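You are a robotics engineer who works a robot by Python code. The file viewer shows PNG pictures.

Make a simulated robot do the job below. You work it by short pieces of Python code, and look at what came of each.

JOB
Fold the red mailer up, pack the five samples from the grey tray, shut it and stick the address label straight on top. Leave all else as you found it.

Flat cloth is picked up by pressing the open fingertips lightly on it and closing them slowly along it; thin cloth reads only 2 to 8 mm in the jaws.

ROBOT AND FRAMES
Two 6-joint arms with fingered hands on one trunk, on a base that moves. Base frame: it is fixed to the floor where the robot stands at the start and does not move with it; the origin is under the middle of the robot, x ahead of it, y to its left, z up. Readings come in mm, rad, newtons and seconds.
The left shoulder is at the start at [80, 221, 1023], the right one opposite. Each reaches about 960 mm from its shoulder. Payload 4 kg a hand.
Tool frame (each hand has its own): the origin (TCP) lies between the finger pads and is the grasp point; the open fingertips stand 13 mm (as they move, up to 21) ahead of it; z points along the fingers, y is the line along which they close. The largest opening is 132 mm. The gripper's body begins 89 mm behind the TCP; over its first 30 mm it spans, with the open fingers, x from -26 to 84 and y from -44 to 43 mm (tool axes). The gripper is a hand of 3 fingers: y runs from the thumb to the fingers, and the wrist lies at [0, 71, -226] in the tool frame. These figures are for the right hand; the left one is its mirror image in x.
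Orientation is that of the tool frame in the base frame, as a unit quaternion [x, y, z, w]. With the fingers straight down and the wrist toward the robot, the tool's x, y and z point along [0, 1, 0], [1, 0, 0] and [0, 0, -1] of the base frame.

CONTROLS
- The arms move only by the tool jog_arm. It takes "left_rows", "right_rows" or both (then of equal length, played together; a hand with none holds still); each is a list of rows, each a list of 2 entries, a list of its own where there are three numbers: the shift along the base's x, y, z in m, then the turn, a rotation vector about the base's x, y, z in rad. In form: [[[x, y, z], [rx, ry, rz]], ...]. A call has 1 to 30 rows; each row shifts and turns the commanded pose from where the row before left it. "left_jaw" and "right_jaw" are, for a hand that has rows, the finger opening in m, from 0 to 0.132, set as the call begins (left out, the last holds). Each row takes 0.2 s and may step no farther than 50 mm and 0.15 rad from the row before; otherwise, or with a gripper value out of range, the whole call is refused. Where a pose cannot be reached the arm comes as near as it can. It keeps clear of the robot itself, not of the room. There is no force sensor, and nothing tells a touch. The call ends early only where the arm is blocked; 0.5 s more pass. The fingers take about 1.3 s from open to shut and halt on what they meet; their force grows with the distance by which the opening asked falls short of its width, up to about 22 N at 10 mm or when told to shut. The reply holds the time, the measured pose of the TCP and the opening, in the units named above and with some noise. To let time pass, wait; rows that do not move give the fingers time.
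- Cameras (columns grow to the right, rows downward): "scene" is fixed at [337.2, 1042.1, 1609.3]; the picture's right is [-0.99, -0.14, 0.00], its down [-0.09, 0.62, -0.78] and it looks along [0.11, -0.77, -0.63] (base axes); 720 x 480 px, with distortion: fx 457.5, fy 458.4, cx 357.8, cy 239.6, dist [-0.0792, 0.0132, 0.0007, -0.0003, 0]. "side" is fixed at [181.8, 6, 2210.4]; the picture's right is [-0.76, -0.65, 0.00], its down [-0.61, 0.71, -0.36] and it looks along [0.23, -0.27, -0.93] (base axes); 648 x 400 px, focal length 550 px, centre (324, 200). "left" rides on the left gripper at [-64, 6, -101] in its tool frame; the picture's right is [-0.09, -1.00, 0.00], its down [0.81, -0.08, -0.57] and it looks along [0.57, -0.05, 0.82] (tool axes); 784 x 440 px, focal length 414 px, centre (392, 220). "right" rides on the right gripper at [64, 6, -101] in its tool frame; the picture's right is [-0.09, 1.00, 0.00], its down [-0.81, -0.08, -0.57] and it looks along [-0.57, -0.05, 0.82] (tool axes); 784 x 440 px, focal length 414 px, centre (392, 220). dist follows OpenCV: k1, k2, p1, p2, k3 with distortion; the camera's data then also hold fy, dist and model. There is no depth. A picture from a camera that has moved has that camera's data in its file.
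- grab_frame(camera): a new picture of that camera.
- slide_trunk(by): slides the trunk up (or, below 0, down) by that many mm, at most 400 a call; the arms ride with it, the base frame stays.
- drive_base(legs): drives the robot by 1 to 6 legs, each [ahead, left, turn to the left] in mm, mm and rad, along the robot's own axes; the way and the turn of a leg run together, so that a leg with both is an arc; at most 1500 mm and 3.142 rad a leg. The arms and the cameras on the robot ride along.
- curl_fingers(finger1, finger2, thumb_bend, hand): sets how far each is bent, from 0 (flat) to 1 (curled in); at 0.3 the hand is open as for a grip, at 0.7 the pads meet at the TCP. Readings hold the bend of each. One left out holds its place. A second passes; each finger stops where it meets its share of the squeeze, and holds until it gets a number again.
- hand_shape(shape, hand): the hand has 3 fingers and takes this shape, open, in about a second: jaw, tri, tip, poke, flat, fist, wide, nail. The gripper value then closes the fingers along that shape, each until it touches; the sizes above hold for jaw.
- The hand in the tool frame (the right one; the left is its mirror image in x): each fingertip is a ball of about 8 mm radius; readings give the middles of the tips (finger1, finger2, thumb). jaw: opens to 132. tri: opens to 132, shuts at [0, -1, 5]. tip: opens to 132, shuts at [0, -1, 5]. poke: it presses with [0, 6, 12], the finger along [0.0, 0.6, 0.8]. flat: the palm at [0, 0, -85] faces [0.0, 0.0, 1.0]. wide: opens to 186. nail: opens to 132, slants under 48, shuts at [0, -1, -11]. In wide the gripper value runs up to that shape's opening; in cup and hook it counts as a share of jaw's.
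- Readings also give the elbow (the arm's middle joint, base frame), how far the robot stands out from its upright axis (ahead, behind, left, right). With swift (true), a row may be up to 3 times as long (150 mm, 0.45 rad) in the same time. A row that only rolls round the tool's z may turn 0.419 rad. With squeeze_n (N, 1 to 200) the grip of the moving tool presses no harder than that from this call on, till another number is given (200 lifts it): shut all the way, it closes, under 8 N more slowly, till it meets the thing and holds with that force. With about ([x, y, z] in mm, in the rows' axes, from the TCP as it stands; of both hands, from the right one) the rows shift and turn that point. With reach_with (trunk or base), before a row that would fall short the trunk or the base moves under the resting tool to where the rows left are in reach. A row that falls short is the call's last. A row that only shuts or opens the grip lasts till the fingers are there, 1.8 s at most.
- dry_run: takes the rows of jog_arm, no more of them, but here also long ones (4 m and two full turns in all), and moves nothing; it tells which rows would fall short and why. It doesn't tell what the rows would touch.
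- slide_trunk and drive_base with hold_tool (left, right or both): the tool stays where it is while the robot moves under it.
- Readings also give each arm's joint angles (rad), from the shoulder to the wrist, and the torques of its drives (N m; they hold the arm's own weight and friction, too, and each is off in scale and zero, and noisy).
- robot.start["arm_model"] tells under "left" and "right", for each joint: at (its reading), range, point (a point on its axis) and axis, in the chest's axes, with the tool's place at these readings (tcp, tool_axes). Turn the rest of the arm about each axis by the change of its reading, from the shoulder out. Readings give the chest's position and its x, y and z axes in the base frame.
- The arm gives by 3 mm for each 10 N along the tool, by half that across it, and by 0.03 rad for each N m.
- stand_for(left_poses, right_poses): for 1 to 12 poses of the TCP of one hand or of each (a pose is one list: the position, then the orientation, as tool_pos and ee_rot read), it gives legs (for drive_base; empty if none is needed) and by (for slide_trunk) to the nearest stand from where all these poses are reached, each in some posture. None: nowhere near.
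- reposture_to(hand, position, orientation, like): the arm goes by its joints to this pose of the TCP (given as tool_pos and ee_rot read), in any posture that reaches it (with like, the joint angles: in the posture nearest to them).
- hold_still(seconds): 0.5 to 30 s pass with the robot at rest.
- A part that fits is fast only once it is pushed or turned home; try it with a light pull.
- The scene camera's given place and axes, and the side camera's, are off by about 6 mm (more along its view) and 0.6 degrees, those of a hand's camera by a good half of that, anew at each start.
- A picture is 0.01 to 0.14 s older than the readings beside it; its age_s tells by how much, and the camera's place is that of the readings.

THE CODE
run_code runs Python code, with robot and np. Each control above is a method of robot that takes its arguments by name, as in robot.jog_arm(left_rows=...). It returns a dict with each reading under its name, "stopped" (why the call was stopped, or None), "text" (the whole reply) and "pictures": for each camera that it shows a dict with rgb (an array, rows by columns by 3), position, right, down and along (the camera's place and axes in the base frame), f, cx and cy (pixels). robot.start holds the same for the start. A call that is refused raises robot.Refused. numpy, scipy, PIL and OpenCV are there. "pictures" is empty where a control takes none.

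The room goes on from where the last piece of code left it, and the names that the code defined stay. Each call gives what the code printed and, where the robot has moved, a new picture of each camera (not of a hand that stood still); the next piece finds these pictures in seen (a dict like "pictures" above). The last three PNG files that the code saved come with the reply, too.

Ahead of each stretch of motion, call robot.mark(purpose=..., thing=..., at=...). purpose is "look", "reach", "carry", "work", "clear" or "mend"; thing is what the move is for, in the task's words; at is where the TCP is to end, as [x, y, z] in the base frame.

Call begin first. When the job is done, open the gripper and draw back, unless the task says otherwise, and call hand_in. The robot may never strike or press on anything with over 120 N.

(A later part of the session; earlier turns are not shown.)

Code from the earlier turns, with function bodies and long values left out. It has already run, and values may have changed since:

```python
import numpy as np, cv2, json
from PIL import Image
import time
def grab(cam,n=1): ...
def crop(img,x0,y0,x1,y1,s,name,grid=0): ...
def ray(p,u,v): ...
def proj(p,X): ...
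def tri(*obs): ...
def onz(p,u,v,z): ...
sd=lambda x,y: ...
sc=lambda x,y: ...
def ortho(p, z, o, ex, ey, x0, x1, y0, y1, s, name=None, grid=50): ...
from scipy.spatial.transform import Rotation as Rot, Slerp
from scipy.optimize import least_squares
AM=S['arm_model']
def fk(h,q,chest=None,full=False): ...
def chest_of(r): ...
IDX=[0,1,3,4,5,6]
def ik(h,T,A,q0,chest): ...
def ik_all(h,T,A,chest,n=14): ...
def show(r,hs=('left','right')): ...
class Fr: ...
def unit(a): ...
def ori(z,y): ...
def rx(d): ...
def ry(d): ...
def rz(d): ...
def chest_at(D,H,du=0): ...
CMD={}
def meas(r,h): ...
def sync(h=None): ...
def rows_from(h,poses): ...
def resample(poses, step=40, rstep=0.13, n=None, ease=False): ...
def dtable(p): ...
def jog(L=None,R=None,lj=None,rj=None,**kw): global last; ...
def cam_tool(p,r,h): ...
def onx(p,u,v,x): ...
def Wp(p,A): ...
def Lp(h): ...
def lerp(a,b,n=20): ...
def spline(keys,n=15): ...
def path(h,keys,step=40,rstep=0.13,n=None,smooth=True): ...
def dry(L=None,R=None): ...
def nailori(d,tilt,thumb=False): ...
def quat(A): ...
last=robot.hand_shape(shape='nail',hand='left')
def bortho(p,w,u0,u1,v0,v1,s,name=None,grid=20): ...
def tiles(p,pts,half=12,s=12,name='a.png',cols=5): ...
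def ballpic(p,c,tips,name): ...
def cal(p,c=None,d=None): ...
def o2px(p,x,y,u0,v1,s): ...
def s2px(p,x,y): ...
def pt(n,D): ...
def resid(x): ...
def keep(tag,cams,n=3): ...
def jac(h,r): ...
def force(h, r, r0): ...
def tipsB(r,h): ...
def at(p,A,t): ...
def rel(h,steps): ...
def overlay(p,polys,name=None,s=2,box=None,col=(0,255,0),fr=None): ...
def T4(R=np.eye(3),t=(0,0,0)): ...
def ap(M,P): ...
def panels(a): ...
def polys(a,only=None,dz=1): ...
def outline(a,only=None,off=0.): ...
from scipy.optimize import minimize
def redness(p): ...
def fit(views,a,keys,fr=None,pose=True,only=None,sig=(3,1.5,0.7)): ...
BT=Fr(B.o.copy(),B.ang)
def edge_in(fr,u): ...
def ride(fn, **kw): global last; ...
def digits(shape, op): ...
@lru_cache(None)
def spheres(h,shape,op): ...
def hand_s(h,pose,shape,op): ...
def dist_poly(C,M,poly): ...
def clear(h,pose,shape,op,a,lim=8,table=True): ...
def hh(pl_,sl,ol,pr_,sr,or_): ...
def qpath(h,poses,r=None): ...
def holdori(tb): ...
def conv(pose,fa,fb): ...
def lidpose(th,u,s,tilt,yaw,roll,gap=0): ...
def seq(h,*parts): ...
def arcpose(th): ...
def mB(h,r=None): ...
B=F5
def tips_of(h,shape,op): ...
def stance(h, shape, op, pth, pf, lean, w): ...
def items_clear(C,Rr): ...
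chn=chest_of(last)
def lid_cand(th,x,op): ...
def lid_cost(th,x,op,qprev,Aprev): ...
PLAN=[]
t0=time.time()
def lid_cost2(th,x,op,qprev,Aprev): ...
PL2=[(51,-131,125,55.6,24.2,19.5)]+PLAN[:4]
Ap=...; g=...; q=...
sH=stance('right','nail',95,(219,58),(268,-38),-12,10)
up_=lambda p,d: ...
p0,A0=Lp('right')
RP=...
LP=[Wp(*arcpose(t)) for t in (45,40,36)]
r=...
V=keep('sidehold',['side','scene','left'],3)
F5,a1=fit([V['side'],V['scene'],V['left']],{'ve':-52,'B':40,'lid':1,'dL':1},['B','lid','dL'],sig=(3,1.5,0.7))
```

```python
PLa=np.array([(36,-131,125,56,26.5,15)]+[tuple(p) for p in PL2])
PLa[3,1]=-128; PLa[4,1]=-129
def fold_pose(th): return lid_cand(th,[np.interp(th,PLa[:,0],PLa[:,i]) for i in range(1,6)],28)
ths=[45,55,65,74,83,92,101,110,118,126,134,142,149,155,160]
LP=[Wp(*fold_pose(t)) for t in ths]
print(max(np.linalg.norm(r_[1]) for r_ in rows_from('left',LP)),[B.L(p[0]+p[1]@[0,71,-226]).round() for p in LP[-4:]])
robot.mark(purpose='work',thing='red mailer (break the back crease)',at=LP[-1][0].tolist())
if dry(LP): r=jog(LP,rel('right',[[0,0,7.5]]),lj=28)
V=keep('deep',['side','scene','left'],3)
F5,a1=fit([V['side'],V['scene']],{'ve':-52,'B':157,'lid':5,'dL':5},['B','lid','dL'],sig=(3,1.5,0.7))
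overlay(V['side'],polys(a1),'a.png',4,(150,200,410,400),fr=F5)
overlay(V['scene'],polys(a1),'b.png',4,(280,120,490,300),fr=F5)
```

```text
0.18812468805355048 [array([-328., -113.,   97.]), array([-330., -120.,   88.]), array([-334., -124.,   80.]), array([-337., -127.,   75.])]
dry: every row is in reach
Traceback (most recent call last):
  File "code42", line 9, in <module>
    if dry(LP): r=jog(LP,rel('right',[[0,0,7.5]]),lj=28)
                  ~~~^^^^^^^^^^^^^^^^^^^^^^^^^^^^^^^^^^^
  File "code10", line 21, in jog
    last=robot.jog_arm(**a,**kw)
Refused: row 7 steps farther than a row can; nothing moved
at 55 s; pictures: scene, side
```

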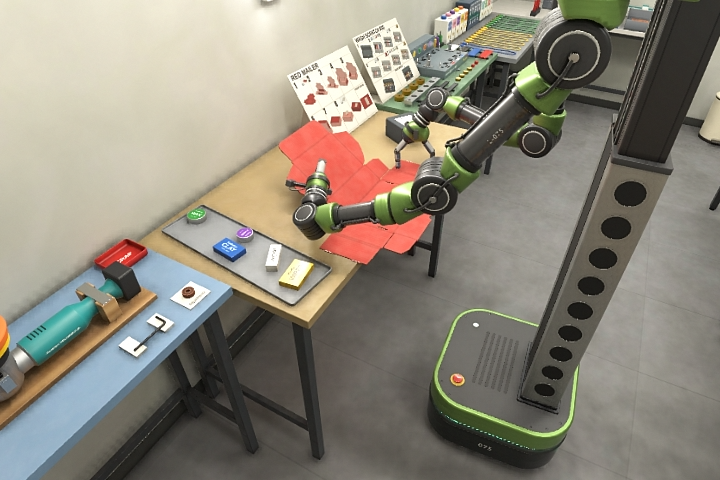

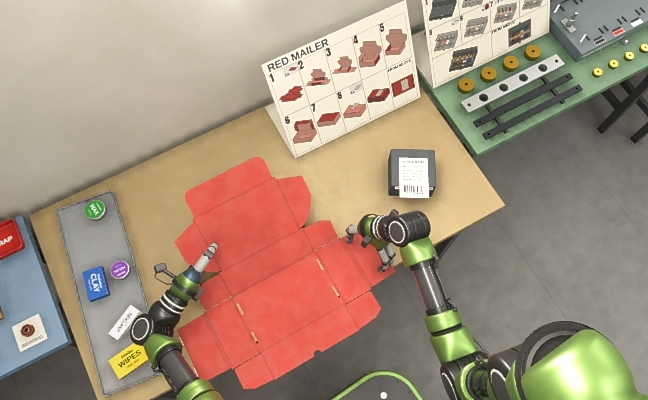

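```python
LP=resample([CMD['left']]+[Wp(*fold_pose(t)) for t in np.arange(42,160.1,2)],24,0.14); print(len(LP))
if dry(LP): r=jog(LP,rel('right',[[0,0,7.5]]),lj=28)
V=keep('deep',['side','scene','left'],3)
F5,a1=fit([V['side'],V['scene']],{'ve':-52,'B':157,'lid':5,'dL':5},['B','lid','dL'],sig=(3,1.5,0.7))
overlay(V['side'],polys(a1),'a.png',4,(150,200,410,400),fr=F5)
overlay(V['scene'],polys(a1),'b.png',4,(280,120,490,300),fr=F5)
```

```text
15
dry: every row is in reach
left n 15 at [-115.7  -47.2   51.3] err [-0.3  0.1 -0.6] rot err [0.002, -0.001, -0.002] w 29.2
right n 15 at [240.2   7.   18.2] err [1.1 1.9 6.5] rot err [0.006, -0.008, 0.004] w 95.2
["left joints allow a turn about the tool's z of: [2.094, -0.349]", "right joints allow a turn about the tool's z of: [0.175, -1.396]"]
fit [  1.8 -12. ] yaw 2.97 {'B': np.float64(132.0), 'lid': np.float64(19.2), 'dL': np.float64(49.5)} -293.6
at 60 s; pictures: scene, left, side, a.png, b.png
```

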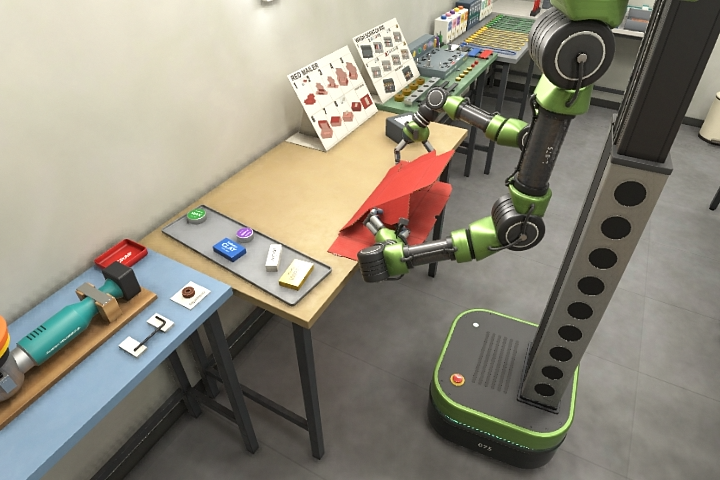

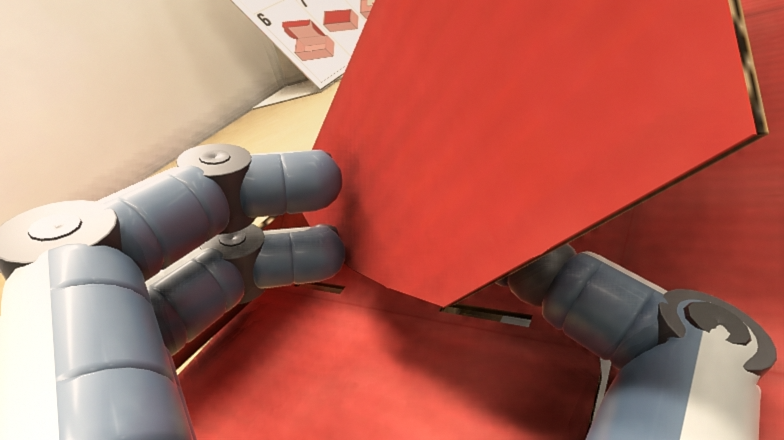

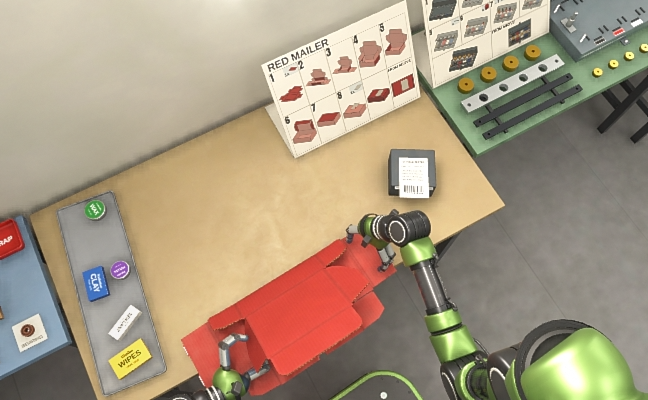

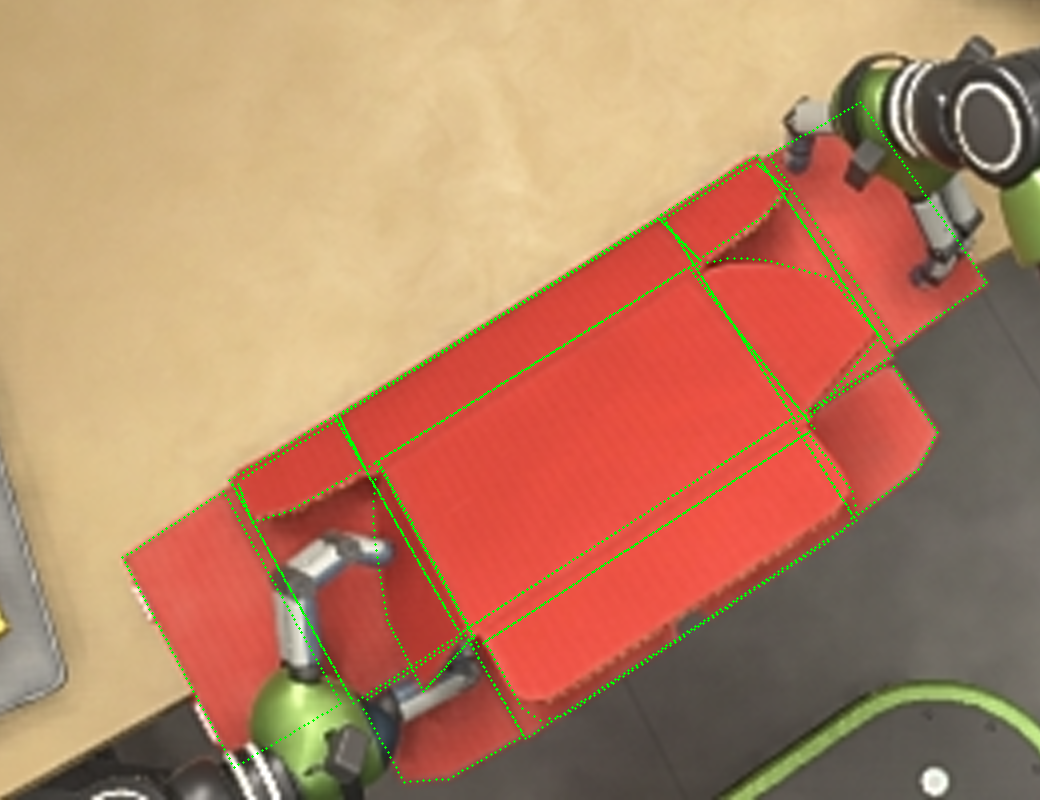

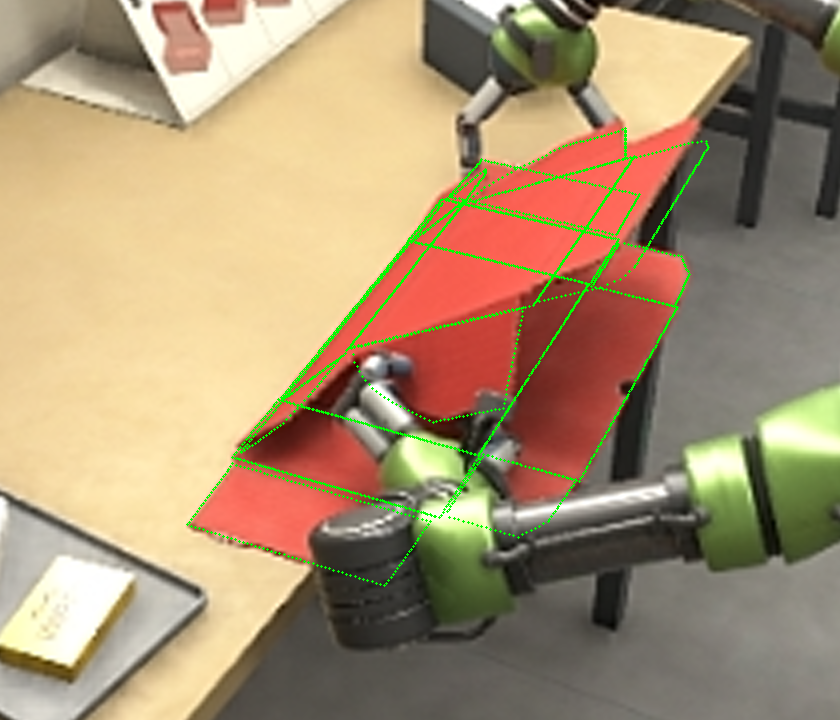

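```python
F6,a2=fit([V['side'],V['scene'],V['left']],dict(a1,B=134,lid=12),['B','lid','dL','tuck'],fr=F5,sig=(2,1.2,0.7))
Va=V; ra=last
last=robot.hold_still(seconds=4)
V=keep('deep2',['side','scene','left'],3)
F7,a3=fit([V['side'],V['scene'],V['left']],a2,['B','lid','dL','tuck'],fr=F6,sig=(1.2,0.7))
d=np.abs(V['left']['rgb'].astype(int)-Va['left']['rgb'].astype(int)).clip(0,60)*4
Image.fromarray(d.astype(np.uint8)).save('a.png')
overlay(V['scene'],polys(a3),'b.png',4,(280,120,490,300),fr=F7)
overlay(V['left'],polys(a3),'c.png',2,fr=F7)
print(ra['left_joint torques'],last['left_joint torques'])
```

```text
fit [ 0.4 -0.5] yaw 0.1 {'B': np.float64(145.9), 'lid': np.float64(-6.7), 'dL': np.float64(48.9), 'tuck': np.float64(25.4)} -300.3
fit [ 0.1 -0.3] yaw 0.04 {'B': np.float64(146.4), 'lid': np.float64(-9.0), 'dL': np.float64(51.1), 'tuck': np.float64(39.7)} -310.9
[-1.47, 3.51, -0.61, 5.33, -0.03, -0.88, 0.03] [-1.39, 4.36, -0.72, 6.62, 0.48, -0.62, -0.02]
at 64 s; pictures: scene, side, a.png, b.png, c.png
```

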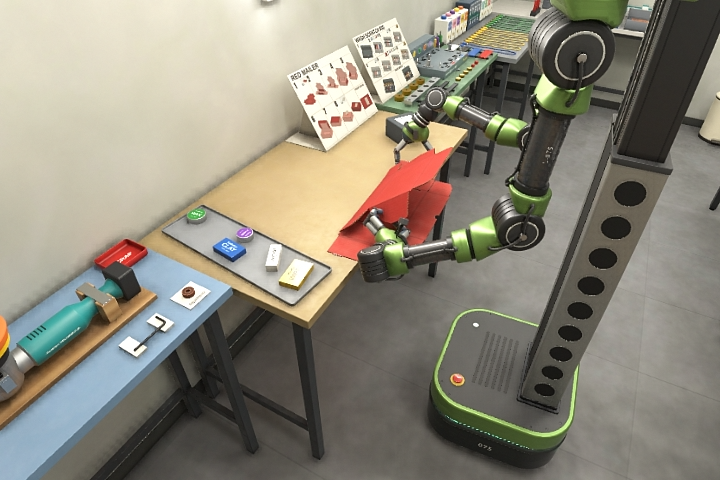

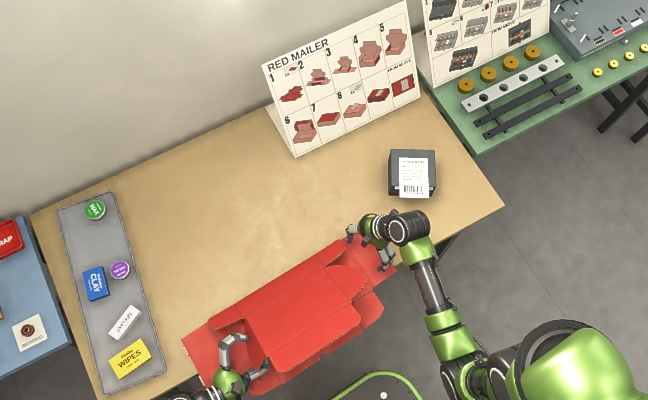

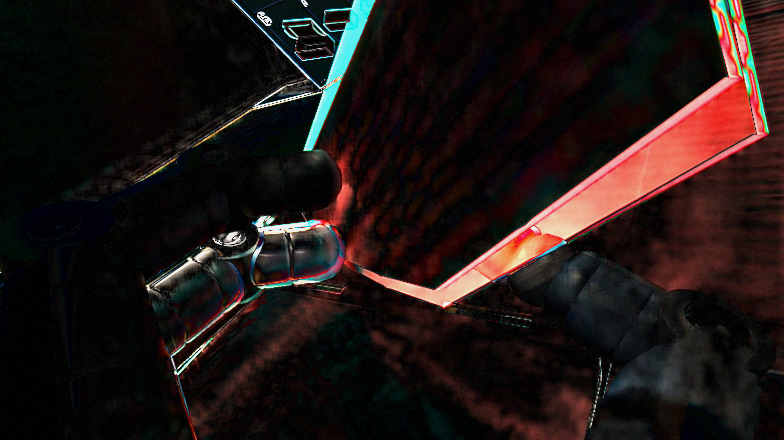

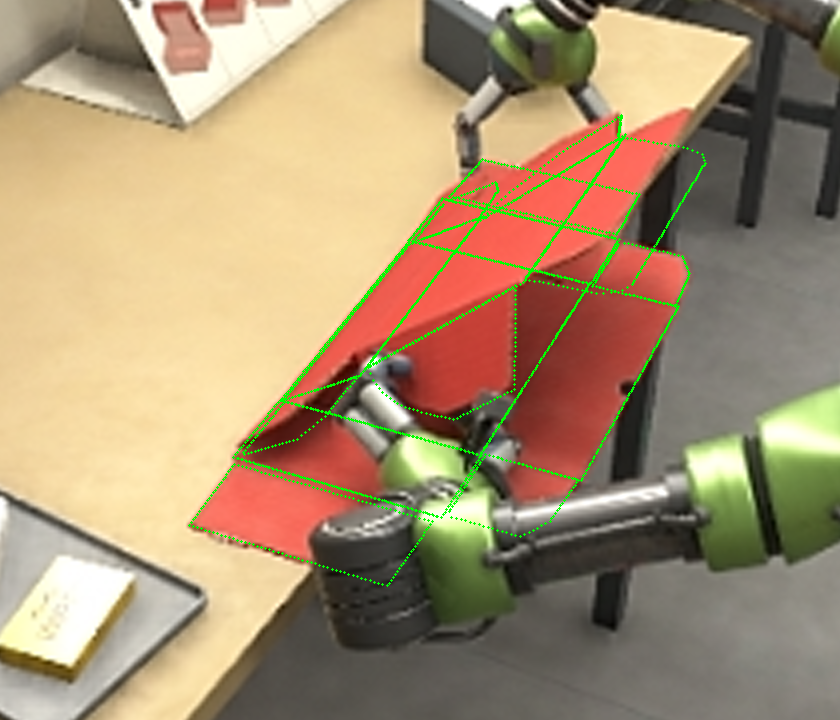

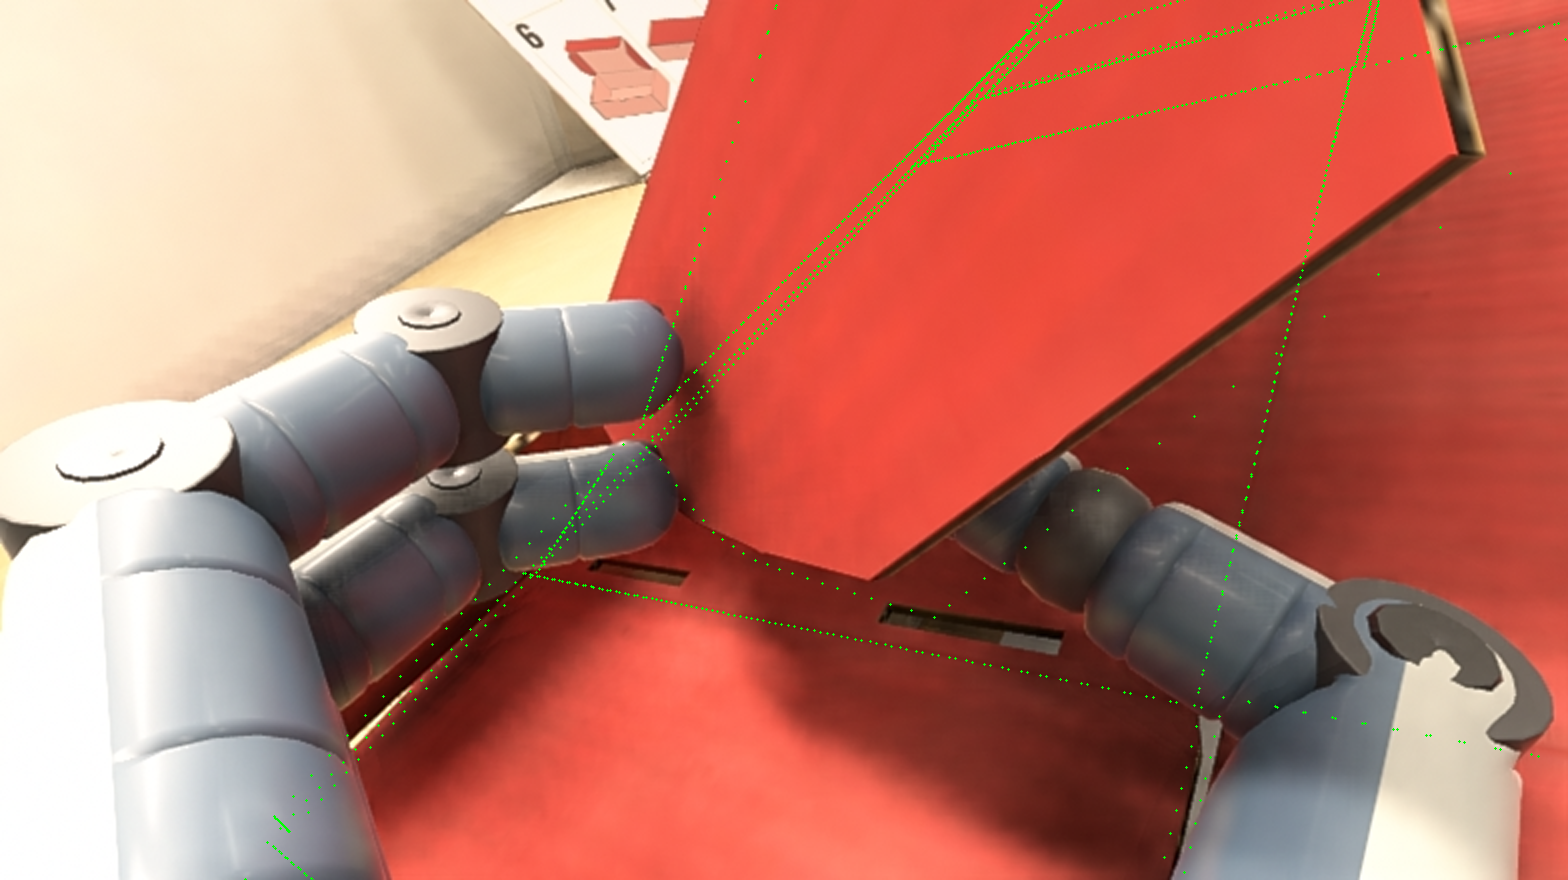

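```python
def pfit(obs,a,keys,fr=None,pose=0.):
    fr=fr or B
    def mk(x):
        aa=dict(a); aa.update(zip(keys,x[3:])); return Fr(fr.W([x[0],x[1],0]),fr.ang+np.radians(x[2])),aa
    def res(x):
        F,aa=mk(x); P_=panels(aa); r_=[]
        for p,k,xy,uv in obs:
            X=F.W(ap(P_[k][0],[xy])[0]); d=(X-p['position'])@p['along']
            r_+=list((proj(p,X)[0]-uv)*d/p['f']/(1+d/1000))
        return np.r_[r_,x[:3]*[1,1,3]/(pose+1e-3),[(x[3+i]-a.get(k,0))/60 for i,k in enumerate(keys)]]
    s=least_squares(res,np.r_[0,0,0,[a.get(k,0.) for k in keys]]); F,aa=mk(s.x)
    print('pfit',s.x[:3].round(1),{k:round(float(aa[k]),1) for k in keys},s.fun[:2*len(obs)].round(1)); return F,aa
scp=lambda x,y:np.array([280+x/4-.5,120+y/4-.5])
obs=[(V['left'],'dL',(125.6,65.5),(735,76.5)),(V['left'],'dL',(68.4,65.5),(436,290)),(V['left'],'dL',(49,54),(382,276)),
 (V['scene'],'lid',(-113,0),scp(357,353)),(V['scene'],'dL',(148,0),scp(518,285)),(V['scene'],'tuck',(103,63),scp(688,110)),(V['scene'],'dR',(-125.6,65.5),scp(620,113))]
F7,a3=pfit(obs,{'B':132,'lid':12,'dL':50},['B','lid','dL','tuck'],fr=F6,pose=1)
overlay(V['scene'],polys(a3),'b.png',4,(280,120,490,300),fr=F7)
overlay(V['left'],polys(a3),'c.png',2,fr=F7)
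Bk=B; B=F7; print(clear('left',mB('left'),'nail',28,a3,lim=8),tipsB(last,'left'),[round(edge_in(B,u)) for u in (-260,0,260)],tipsB(last,'right')); B=Bk
```

```text
pfit [ 0.2 -0.1  0.1] {'B': 137.0, 'lid': 5.3, 'dL': 52.9, 'tuck': 0.7} [ 0.   0.2 -0.1  0.4  0.1 -0.4 -0.7  0.6 -0.8  0.2  1.4 -0.8 -0.2 -0.1]
{'thp/eFL+': 7, 'thm/eFL+': 6, 'palm/eFL+': 8, 'f1T/dL-': 2, 'f2d/dL-': 6, 'f2T/dL-': 0} [[-137.2  -22.8   72.1]
 [-141.6  -12.8   50.3]
 [-118.4  -50.6   39.8]] [-21, -39, -57] [[265.9 -44.1  12.3]
 [243.8 -50.1  16.7]
 [220.8  59.5  12.3]]
at 64 s; pictures: b.png, c.png
```

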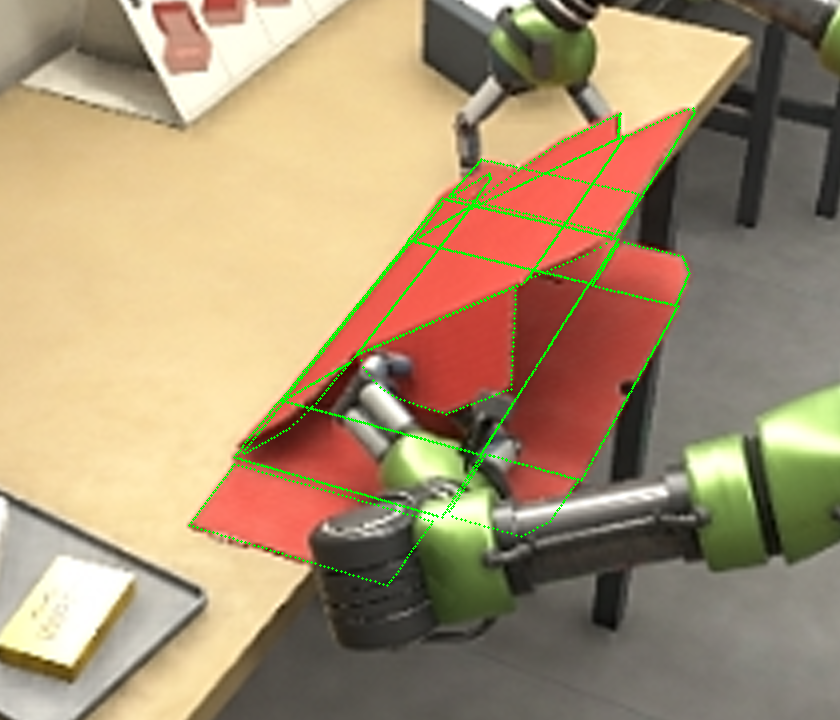

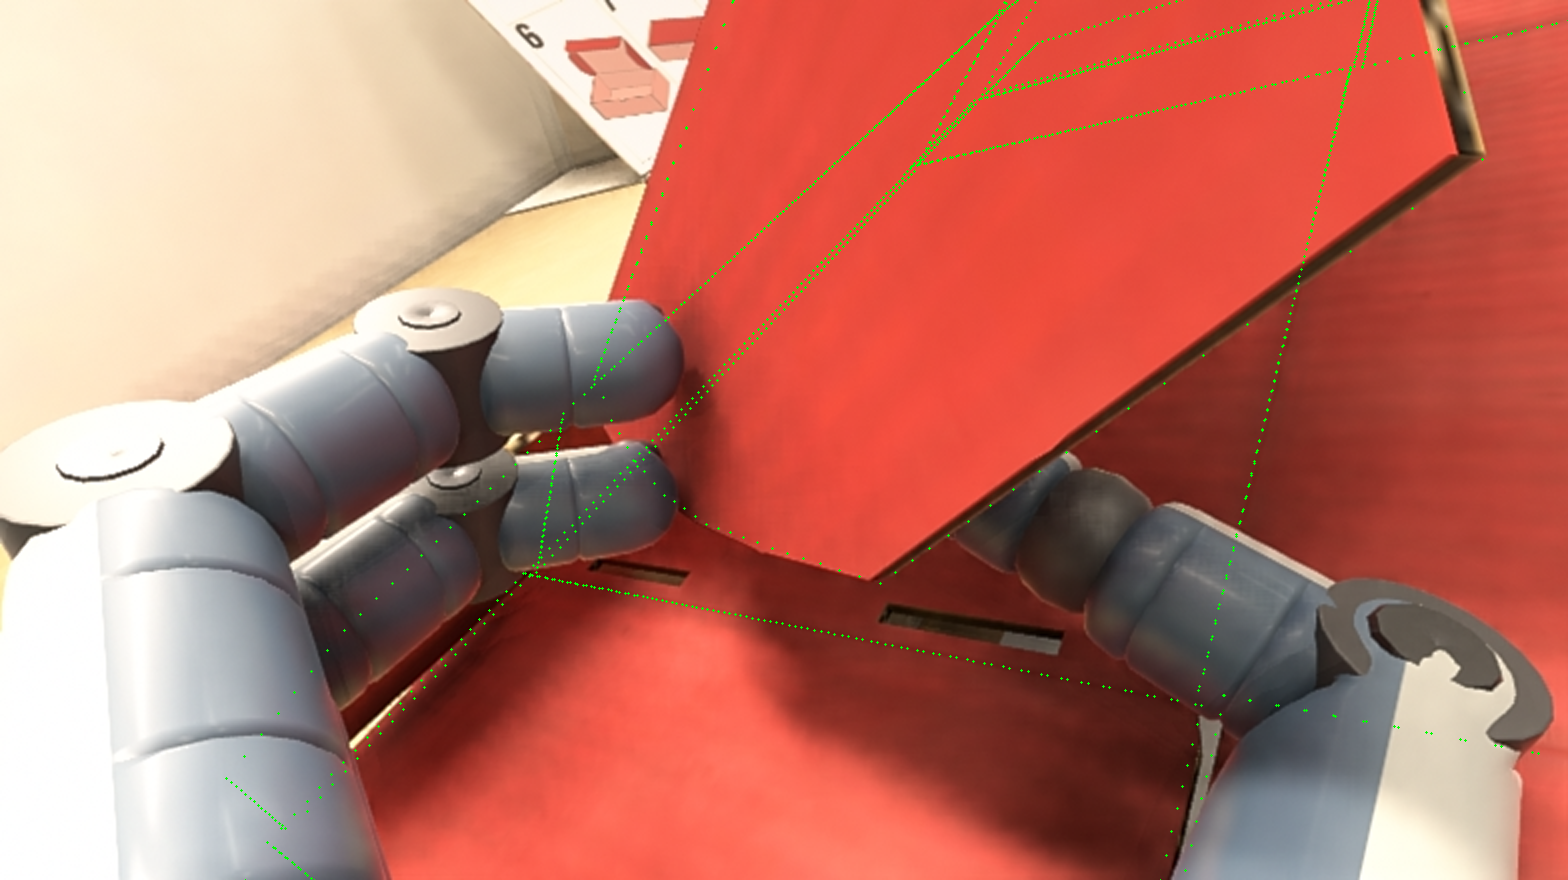

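```python
B=F7
def fp(th,du=0):
    p,A=fold_pose(th); return p+np.array([du,0,0]),A
LP=resample([CMD['left']]+[Wp(*fp(t,-2)) for t in np.arange(150,77,-2)],26,0.14); print(len(LP))
if dry(LP): r=jog(LP,lj=40)
V=keep('back80',['side','scene','left'],3)
F8,a3=fit([V['side'],V['scene'],V['left']],{'B':70,'lid':3,'dL':25},['B','lid','dL'],sig=(4,2.5,1.5,0.7))
overlay(V['scene'],polys(a3),'b.png',4,(250,70,460,280),fr=F8)
print(clear('left',mB('left'),'nail',40,a3,lim=12))
```

```text
11
dry: every row is in reach
left n 11 at [-113.3  114.7  133.3] err [-0.3 -0.9 -1.5] rot err [0.0, -0.006, -0.005] w 39.0
["left joints allow a turn about the tool's z of: [3.84, -2.094]"]
fit [-0.3 -2. ] yaw -0.1 {'B': np.float64(70.2), 'lid': np.float64(2.3), 'dL': np.float64(26.6)} -456.7
{'f2T/lid+': 10, 'f1T/dL-': 11, 'f2m/dL-': 10, 'f2d/dL-': 2, 'f2T/dL-': -2}
at 68 s; pictures: scene, left, side, b.png
```

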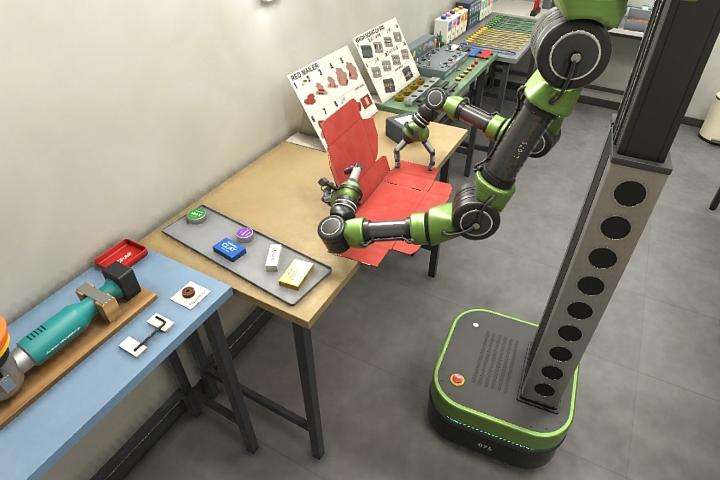

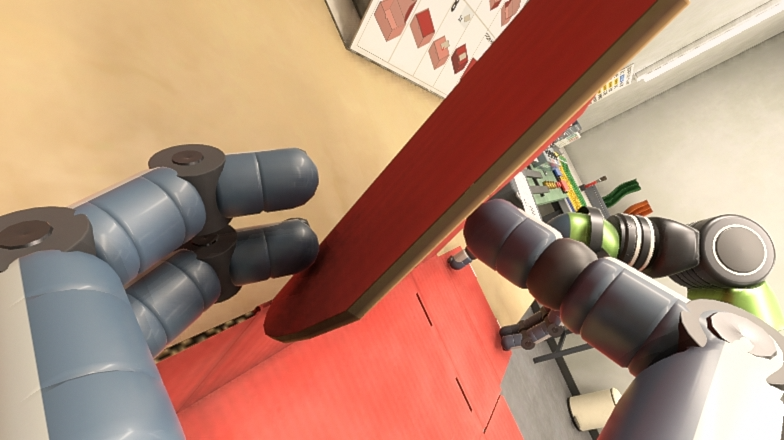

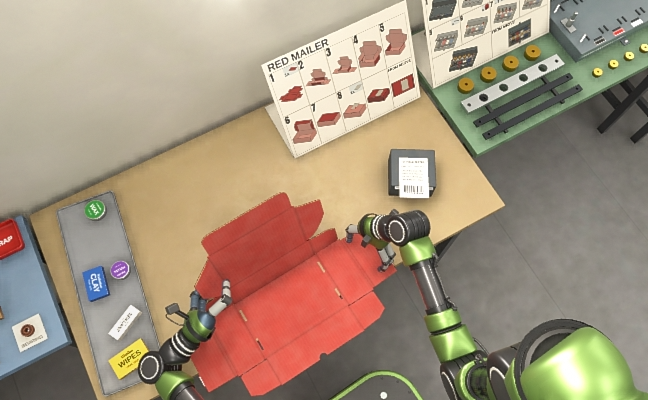

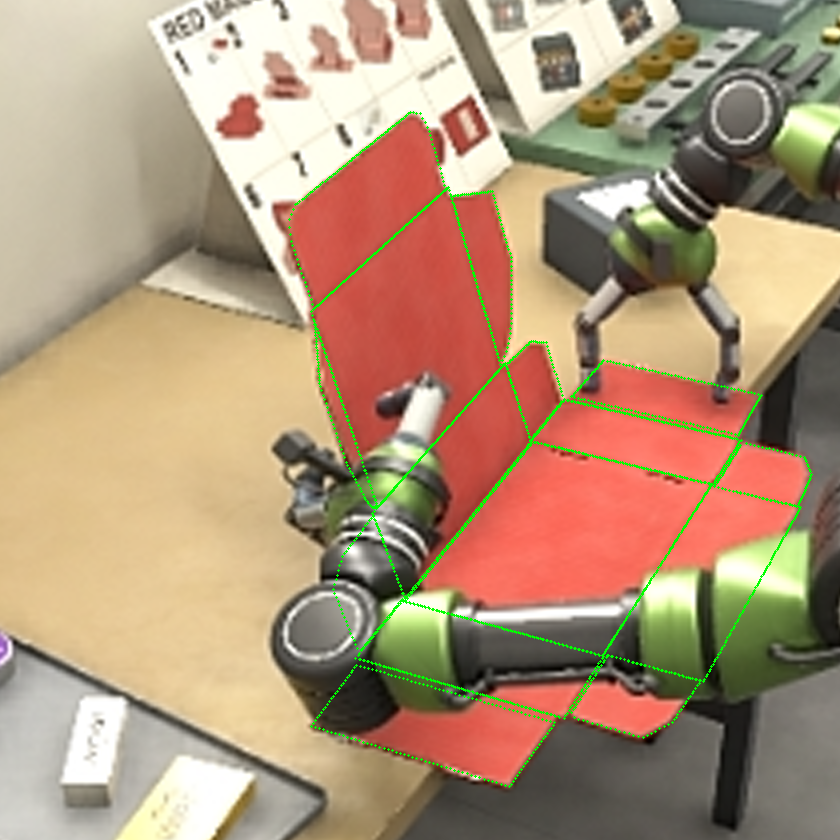

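```python
B=F8
def rod(a,t):
    K=np.array([[0,-a[2],a[1]],[a[2],0,-a[0]],[-a[1],a[0],0]]); return np.eye(3)+np.sin(t)*K+(1-np.cos(t))*K@K
def sub1(a,p,q):
    p=p-a*(a@p); q=q-a*(a@q); return np.arctan2(a@np.cross(p,q),p@q)
GEO={}
for h in AM:
    m=AM[h]; P_=np.array(m['point']); ax=[unit(a) if np.linalg.norm(a)>.5 else None for a in m['axis']]; A0=np.array(m['tool_axes']).T
    GEO[h]=dict(P=P_,ax=ax,A0=A0,wt=(P_[5]-np.array(m['tcp']))@A0,at=np.array(m['at']))
def fik(h,T,A,ch):
    g=GEO[h]; P_=g['P']; ax=g['ax']; A=ch[1].T@A; W=ch[1].T@(T-ch[0])+A@g['wt']; d=W-P_[1]
    L1=np.linalg.norm(P_[3]-P_[1]); L2=np.linalg.norm(P_[5]-P_[3]); D=np.linalg.norm(d); short=max(0,D-(L1+L2-2)); D=min(D,L1+L2-2)
    e0=np.arccos(unit(P_[3]-P_[1])@unit(P_[5]-P_[3])); e=np.arccos(np.clip((D*D-L1*L1-L2*L2)/(2*L1*L2),-1,1)); d4=e-e0
    R4=rod(ax[3],d4); w4=P_[3]+R4@(P_[5]-P_[3])-P_[1]
    fw=unit(np.cross([0,0,1],ax[1])); d1=sub1(ax[0],fw,d); R1=rod(ax[0],d1); d2=sub1(ax[1],w4,R1.T@d); R=R1@rod(ax[1],d2)@R4
    Q=R.T@A@g['A0'].T; t7=Q@ax[6]; ang=np.arccos(np.clip(-ax[4]@t7*-1,-1,1))
    a0=np.arccos(ax[4]@ax[6]); best=None
    s0=sub1(ax[5],ax[4],ax[6])
    for tgt in (ang,-ang):
        d6=(tgt-s0+np.pi)%(2*np.pi)-np.pi; q6=(g['at'][5]+d6+np.pi)%(2*np.pi)-np.pi
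        if q6<=0: best=(d6,q6)
    d6,q6=best if best else (d6,q6)
    R6=rod(ax[5],d6); d5=sub1(ax[4],R6@ax[6],t7); R7=(rod(ax[4],d5)@R6).T@Q; d7=sub1(ax[6],ax[5],R7@ax[5])
    q=g['at'][IDX]+[d1,d2,d4,d5,0,d7]; q[4]=q6; q=(q+np.pi)%(2*np.pi)-np.pi
    el=ch[1]@(P_[1]+R1@rod(ax[1],d2)@(P_[3]-P_[1]))+ch[0]
    return np.degrees(q),short,el
for h in AM: print(fik(h,*meas(last,h),chest_of(last))[:2],np.degrees(np.array(last[h+'_joint angles'])[IDX]).round())
def qcost(h,p,ch):
    q,sh,el=fik(h,*Wp(*p),ch)
    return sh**2+max(0,-q[4]-108)**2+max(0,q[4]+20)**2+max(0,28-q[2])**2+max(0,q[2]-140)**2+max(0,abs(q[5])-163)**2+max(0,abs(q[3])-150)**2+max(0,abs(q[0])-60)**2,q
_dg=digits
def digits(shape,op):
    if shape=='nail' and op>52:
        t=min(1,(op-52)/33); a=_dg('nail',52); b=_dg('jaw',op); c=_dg('jaw',52)
        return [b[i]+(1-t)*(a[i]-c[i]) for i in (0,1)]
    return _dg(shape,op)
spheres.cache_clear()
def push_pose(h,shape,op,a,panel,xy,A,dig,side=-1,gap=0):
    M=panels(a)[panel][0]; n=M[:3,2]*side; f1_,f2_,th_=tips_of(h,shape,op)
    if dig=='th': t=th_; low=0
    else: t=(f1_+f2_)/2; low=12*abs(A[:,0]@n)
    return at(ap(M,[xy])[0]+n*(9+low+gap),A,t)
def pose_cost(h,p,shape,op,a,touch=(),dig=None,other=None,ch=None,lim=6):
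    C,Rr,N=hand_s(h,p,shape,op); c=0
    isf=np.array([dig is not None and n.startswith('f' if dig=='f' else dig) and n[2] in 'dT' for n in N])
    for k,(M,poly) in panels(a).items():
        if np.linalg.norm(C-M[:3,3],axis=1).min()>260: continue
        d,_=dist_poly(C,M,poly); c+=(np.maximum((np.where(isf,-1,3) if k in touch else lim)-(d-Rr),0)**2).sum()
    ev=edge_in(B,C[:,0]); d=np.hypot(np.maximum(ev-C[:,1],0),np.maximum(C[:,2],0)+np.maximum(-30-C[:,2],0))-Rr; c+=(np.maximum(6-d,0)**2).sum()
    c+=max(0,8-items_clear(C,Rr))**2
    if other is not None:
        D=np.linalg.norm(C[:,None]-other[0][None],axis=2)-Rr[:,None]-other[1][None]; c+=max(0,25-D.min())**2
    cq,q=qcost(h,p,ch or chest_of(last)); return c+cq,q
def plan_push(h,shape,op,states,panel,xy0,A0,dig,other=None,wr=0.01,wx=0.03,side=-1,touch=None,free0=True,fev=300,Aend=None):
    out=[]; A=A0; xy=np.array(xy0,float); ch=chest_of(last)
    for k,a in enumerate(states):
        def mk(x): return push_pose(h,shape,op,a,panel,x[3:],Rot.from_rotvec(np.radians(x[:3])).as_matrix()@A,dig,side)
        def cost(x):
            p=mk(x); c=pose_cost(h,p,shape,op,a,touch or (panel,),dig,other,ch)[0]+wr*(0.15 if k==0 and free0 else 1)*(x[:3]@x[:3])+wx*((x[3:]-xy0)**2).sum()
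            if Aend is not None: c+=0.002*k/len(states)*np.degrees(np.linalg.norm(Rot.from_matrix(p[1]@Aend.T).as_rotvec()))**2
            return c
        g=np.r_[0,0,0,xy]; res=minimize(cost,g,method='Nelder-Mead',options=dict(initial_simplex=np.vstack([g,g+np.diag([10,10,10,4,4])]),maxfev=fev,xatol=.5,fatol=.2))
        p=mk(res.x); A=p[1]; xy=res.x[3:]; out.append(p); q=qcost(h,p,ch)[1]
        print({kk:round(v) for kk,v in a.items() if states[0].get(kk)!=states[-1].get(kk)},'c',round(res.fun),'dA',round(np.linalg.norm(res.x[:3])),xy.round(),q.round(),'z',A[:,2],'y',A[:,1],clear(h,p,shape,op,a,lim=3))
    return out
ST={'B':55,'lid':1,'dL':22}
oR=hand_s('right',mB('right'),'nail',95)[:2]
t0=time.time()
states=[dict(ST,B=55+9*np.cos(np.radians(f_))*(f_>0),eBL=f_) for f_ in (0,20,40,60,80,100,115)]
print(panels(ST)['eBL'][1])
PE=plan_push('left','nail',40,states,'eBL',(40,56),rx(20)@nailori([0.94,0.34],45),'f',oR)
print(time.time()-t0)
```

```text
(array([ 13.14,  11.02,  65.15, 109.32, -99.96,  33.22]), 0) [  13.   11.   66.  109. -100.   34.]
(array([ 14.01,  -2.28, 102.47,  28.43, -72.24, 150.85]), 0) [ 14.  -3. 103.  28. -72. 151.]
[(3.2, 0), (73, 0), (69.8, 51), (57, 74.5), (7, 74.5), (3.2, 70)]
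{'B': 55, 'eBL': 0} c 0 dA 15 [40. 57.] [  17.   21.   50.   89. -103.   52.] z [ 0.78  0.29 -0.56] y [-0.62  0.21 -0.75] {'f2m/eBL-': 3, 'f2d/eBL-': 1, 'f2T/eBL-': 0}
{'B': 63, 'eBL': 20} c 0 dA 0 [40. 56.] [  18.   16.   60.   90. -104.   57.] z [ 0.78  0.29 -0.56] y [-0.62  0.21 -0.75] {'f2d/eBL-': 3, 'f2T/eBL-': 0}
{'B': 62, 'eBL': 40} c 0 dA 0 [40. 56.] [  18.   12.   67.   91. -104.   60.] z [ 0.78  0.29 -0.56] y [-0.62  0.21 -0.75] {'f2T/eBL-': 0}
{'B': 60, 'eBL': 60} c 0 dA 0 [40. 56.] [  17.    9.   73.   92. -103.   63.] z [ 0.78  0.29 -0.56] y [-0.62  0.21 -0.75] {'f2T/eBL-': 0}
{'B': 57, 'eBL': 80} c 0 dA 0 [40. 56.] [  15.    7.   77.   92. -101.   64.] z [ 0.78  0.29 -0.56] y [-0.62  0.21 -0.75] {'f2T/eBL-': 0}
{'B': 53, 'eBL': 100} c 0 dA 0 [40. 56.] [ 12.   6.  79.  93. -98.  65.] z [ 0.78  0.29 -0.56] y [-0.62  0.21 -0.75] {'f1T/eBL-': 0, 'f2T/eBL-': 0}
{'B': 51, 'eBL': 115} c 0 dA 0 [40. 56.] [ 10.   6.  79.  93. -96.  65.] z [ 0.78  0.29 -0.56] y [-0.62  0.21 -0.75] {'f1T/eBL-': 0, 'f2T/eBL-': 3}
5.642659425735474
at 68 s; pictures: none, as the robot has not moved
```

```python
def loc(p): return B.L(p[0]),B.R.T@p[1]
def check(h,rows,shape,op,a,lim=4,other=None,sub=2):
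    prev=CMD[h]; ch=chest_of(last)
    for i,p in enumerate(rows):
        out={}
        for pp in lerp(prev,p,sub)[1:]:
            aa=a[i] if isinstance(a,list) else a
            for k,v in clear(h,loc(pp),shape,op,aa,lim).items(): out[k]=min(out.get(k,99),v)
        C,Rr,N=hand_s(h,loc(p),shape,op); q,sh,el=fik(h,*p,ch)
        d=(np.linalg.norm(C[:,None]-other[0][None],axis=2)-Rr[:,None]-other[1][None]).min() if other is not None else 999
        ic=items_clear(C,Rr)
        print(i,loc(p)[0].round(),q.round().astype(int),'SHORT' if sh else '',('hh %d'%d) if d<40 else '',('tray %d'%ic) if ic<20 else '',out); prev=p
sh=lambda p,d:(p[0]+np.array(d,float),p[1])
Ae=PE[0][1]
e0=sh(PE[0],[0,4,-2])
keys=[fp(66,-6),sh(fp(60),[-38,-6,4]),sh(e0,[-42,4,26]),sh(e0,[-14,3,4]),e0]
LP1=path('left',keys,26,0.12)
check('left',LP1,'nail',40,ST)
```

```text
0 [-116.  135.  127.] [ 13  13  64 109 -96  38]    {'f1m/dL-': -2, 'f1d/dL-': -6, 'f1d/dL+': -8, 'f1T/dL+': -4, 'f2m/dL-': -2, 'f2d/dL+': -9, 'f2T/dL+': -5, 'f1T/dL-': -4, 'f2d/dL-': -6}
1 [-129.  147.  123.] [ 14  14  62 109 -94  42]    {'f1T/dL-': 3, 'f2d/dL-': -3, 'f2T/dL-': -6}
2 [-152.  147.  121.] [ 17  15  62 107 -96  45]    {}
3 [-167.  141.  112.] [ 19  17  61 102 -99  49]    {}
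4 [-181.  133.   96.] [  20   19   58   98 -103   52]    {}
5 [-192.  125.   77.] [  21   22   54   92 -106   53]    {}
6 [-193.  120.   60.] [  21   24   50   88 -107   54]    {}
7 [-175.  120.   46.] [  19   24   47   88 -105   51]    {'f2T/eBL-': 3}
8 [-153.  116.   38.] [  17   22   48   89 -103   51]   tray 13 {'f2T/eBL-': 4, 'f2d/table': 4}
at 68 s; pictures: none, as the robot has not moved
```

```python
robot.mark(purpose='reach',thing='red mailer (back-left ear)',at=LP1[6][0].tolist())
r=jog(LP1[:7])
V=keep('ear0',['side','scene','left'],3)
F8,a3=fit([V['side'],V['scene'],V['left']],ST,['B','lid','dL'],sig=(2.5,1.5,0.7))
overlay(V['left'],polys(a3),'b.png',2,fr=F8)
```

```text
left n 7 at [-193.6  117.4   59.3] err [-0.4 -2.1 -1. ] rot err [-0.002, -0.004, 0.003] w 39.3
["left joints allow a turn about the tool's z of: [0.349, -1.745]"]
fit [-0.5  0.3] yaw -0.2 {'B': np.float64(57.0), 'lid': np.float64(0.5), 'dL': np.float64(23.4)} -451.5
at 70 s; pictures: scene, left, side, b.png
```

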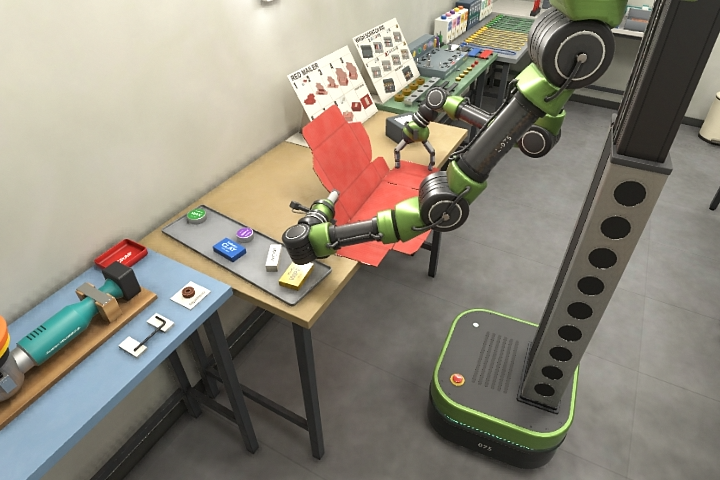

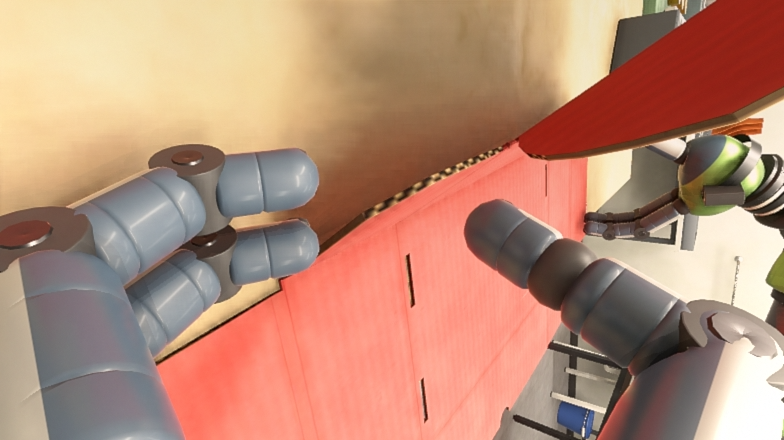

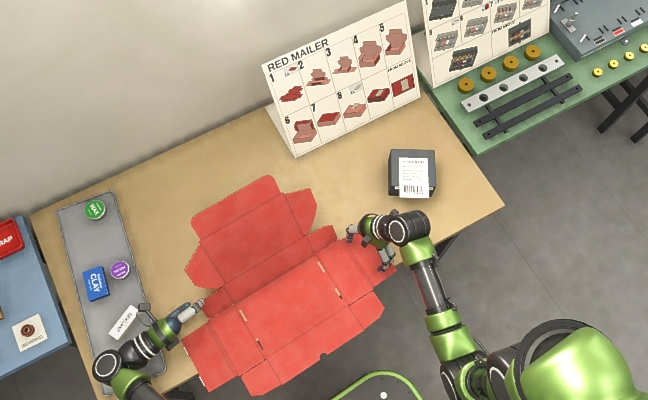

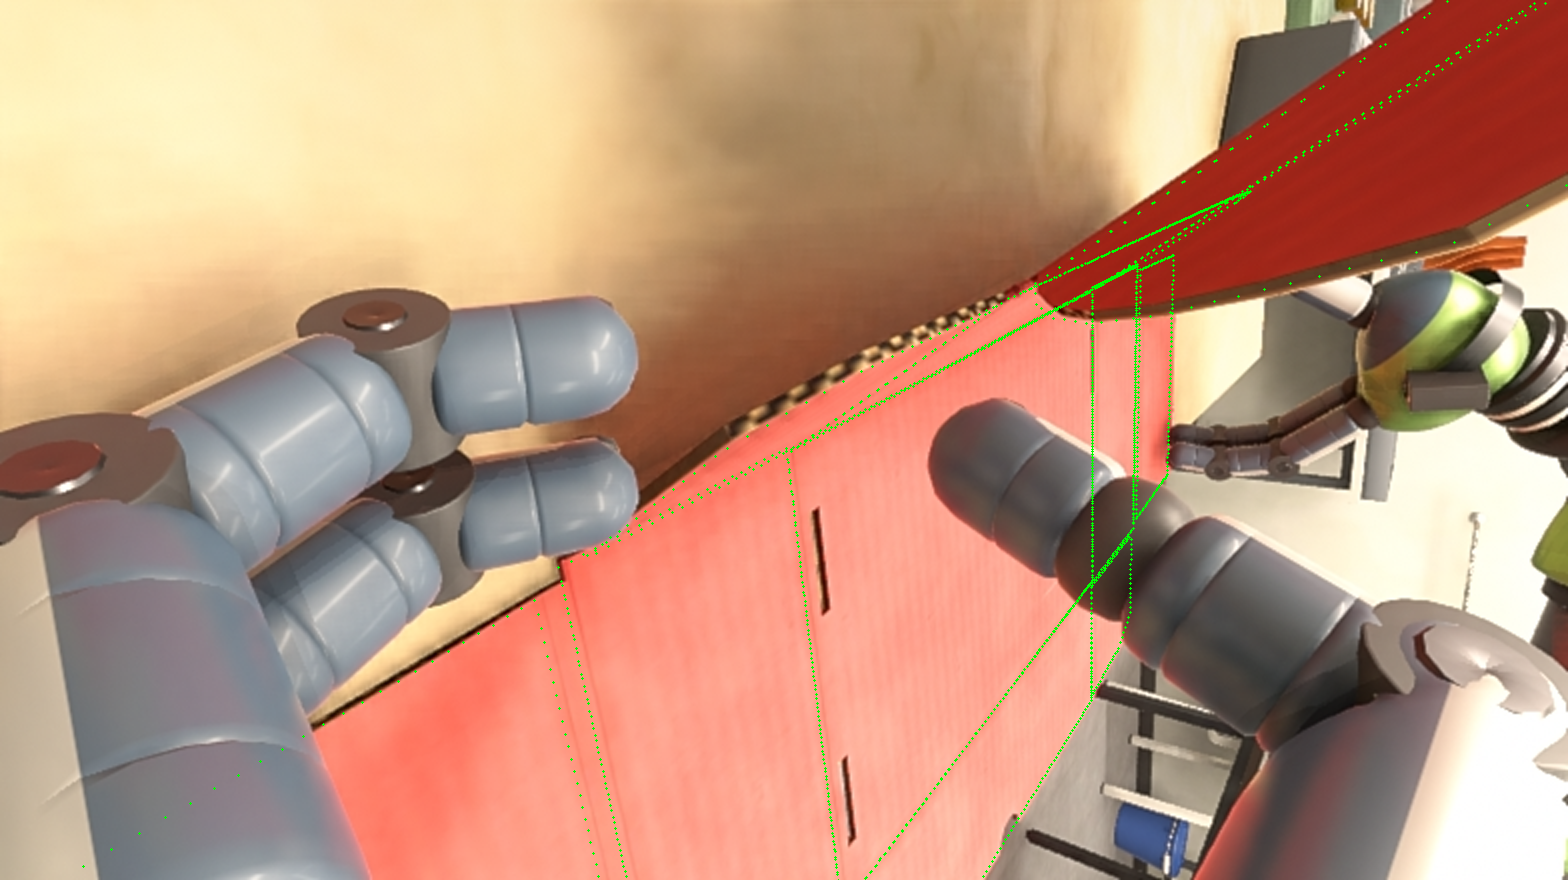

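```python
B=F8; ST={'B':57,'lid':0.5,'dL':23}
oR=hand_s('right',mB('right'),'nail',95)[:2]
phis=[0,15,30,45,60,75,90,105,120,132]
sts=[dict(ST,B=57+8*np.cos(np.radians(f_))*(f_>0),eBL=f_) for f_ in phis]
EP=[push_pose('left','nail',40,a,'eBL',(40,54),Ae,'f') for a in sts]
for a,p in zip(sts,EP): print(a['eBL'],clear('left',p,'nail',40,a,lim=5))
ST2=dict(ST,eBL=57)
PF=plan_push('left','nail',52,[dict(ST2,F=f_) for f_ in (0,30,60,90,120,145,168)],'F',(-75,56),nailori([0.15,1],38,True),'th',oR)
print([round(edge_in(B,u)) for u in (-260,0,75,260)])
```

```text
0 {'f2m/eBL-': 1, 'f2d/eBL-': 1, 'f2T/eBL-': 0}
15 {'f2d/eBL-': 2, 'f2T/eBL-': 0}
30 {'f2d/eBL-': 4, 'f2T/eBL-': 0}
45 {'f2d/eBL-': 5, 'f2T/eBL-': 0}
60 {'f2T/eBL-': 0}
75 {'f2T/eBL-': 0}
90 {'f1T/eBL-': 2, 'f2T/eBL-': 0}
105 {'f1T/eBL-': 0, 'f2T/eBL-': 1}
120 {'f1d/eBL-': 5, 'f1T/eBL-': 0, 'f2T/eBL-': 4}
132 {'f1d/eBL-': 4, 'f1T/eBL-': 0}
{'F': 0} c 0 dA 10 [-75.  57.] [-59.  -7. 103.  -6. -92.  51.] z [ 0.09  0.73 -0.68] y [0.08 0.67 0.74] {'thm/F-': 3, 'thd/F-': 0, 'thT/F-': 0}
{'F': 30} c 0 dA 0 [-75.  56.] [-59.  -6. 108.  -6. -96.  50.] z [ 0.09  0.73 -0.67] y [0.08 0.67 0.74] {'thT/F-': 0}
{'F': 60} c 0 dA 0 [-75.  56.] [ -56.   -5.  110.   -6. -100.   47.] z [ 0.09  0.73 -0.67] y [0.08 0.67 0.74] {'thT/F-': 0}
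{'F': 90} c 0 dA 0 [-75.  56.] [ -53.   -2.  109.   -5. -102.   44.] z [ 0.09  0.73 -0.67] y [0.08 0.67 0.74] {'thT/F-': 0}
{'F': 120} c 0 dA 0 [-75.  56.] [ -49.    1.  105.   -5. -100.   41.] z [ 0.09  0.73 -0.67] y [0.08 0.67 0.74] {'thT/F-': 0}
{'F': 145} c 0 dA 0 [-75.  56.] [-47.   3. 101.  -5. -98.  39.] z [ 0.09  0.73 -0.67] y [0.08 0.67 0.74] {'thT/F-': 0}
{'F': 168} c 0 dA 0 [-75.  56.] [-46.   4.  97.  -5. -94.  38.] z [ 0.09  0.73 -0.67] y [0.08 0.67 0.74] {'thd/F-': 1, 'thT/F-': 0}
[-21, -37, -42, -54]
at 70 s; pictures: none, as the robot has not moved
```

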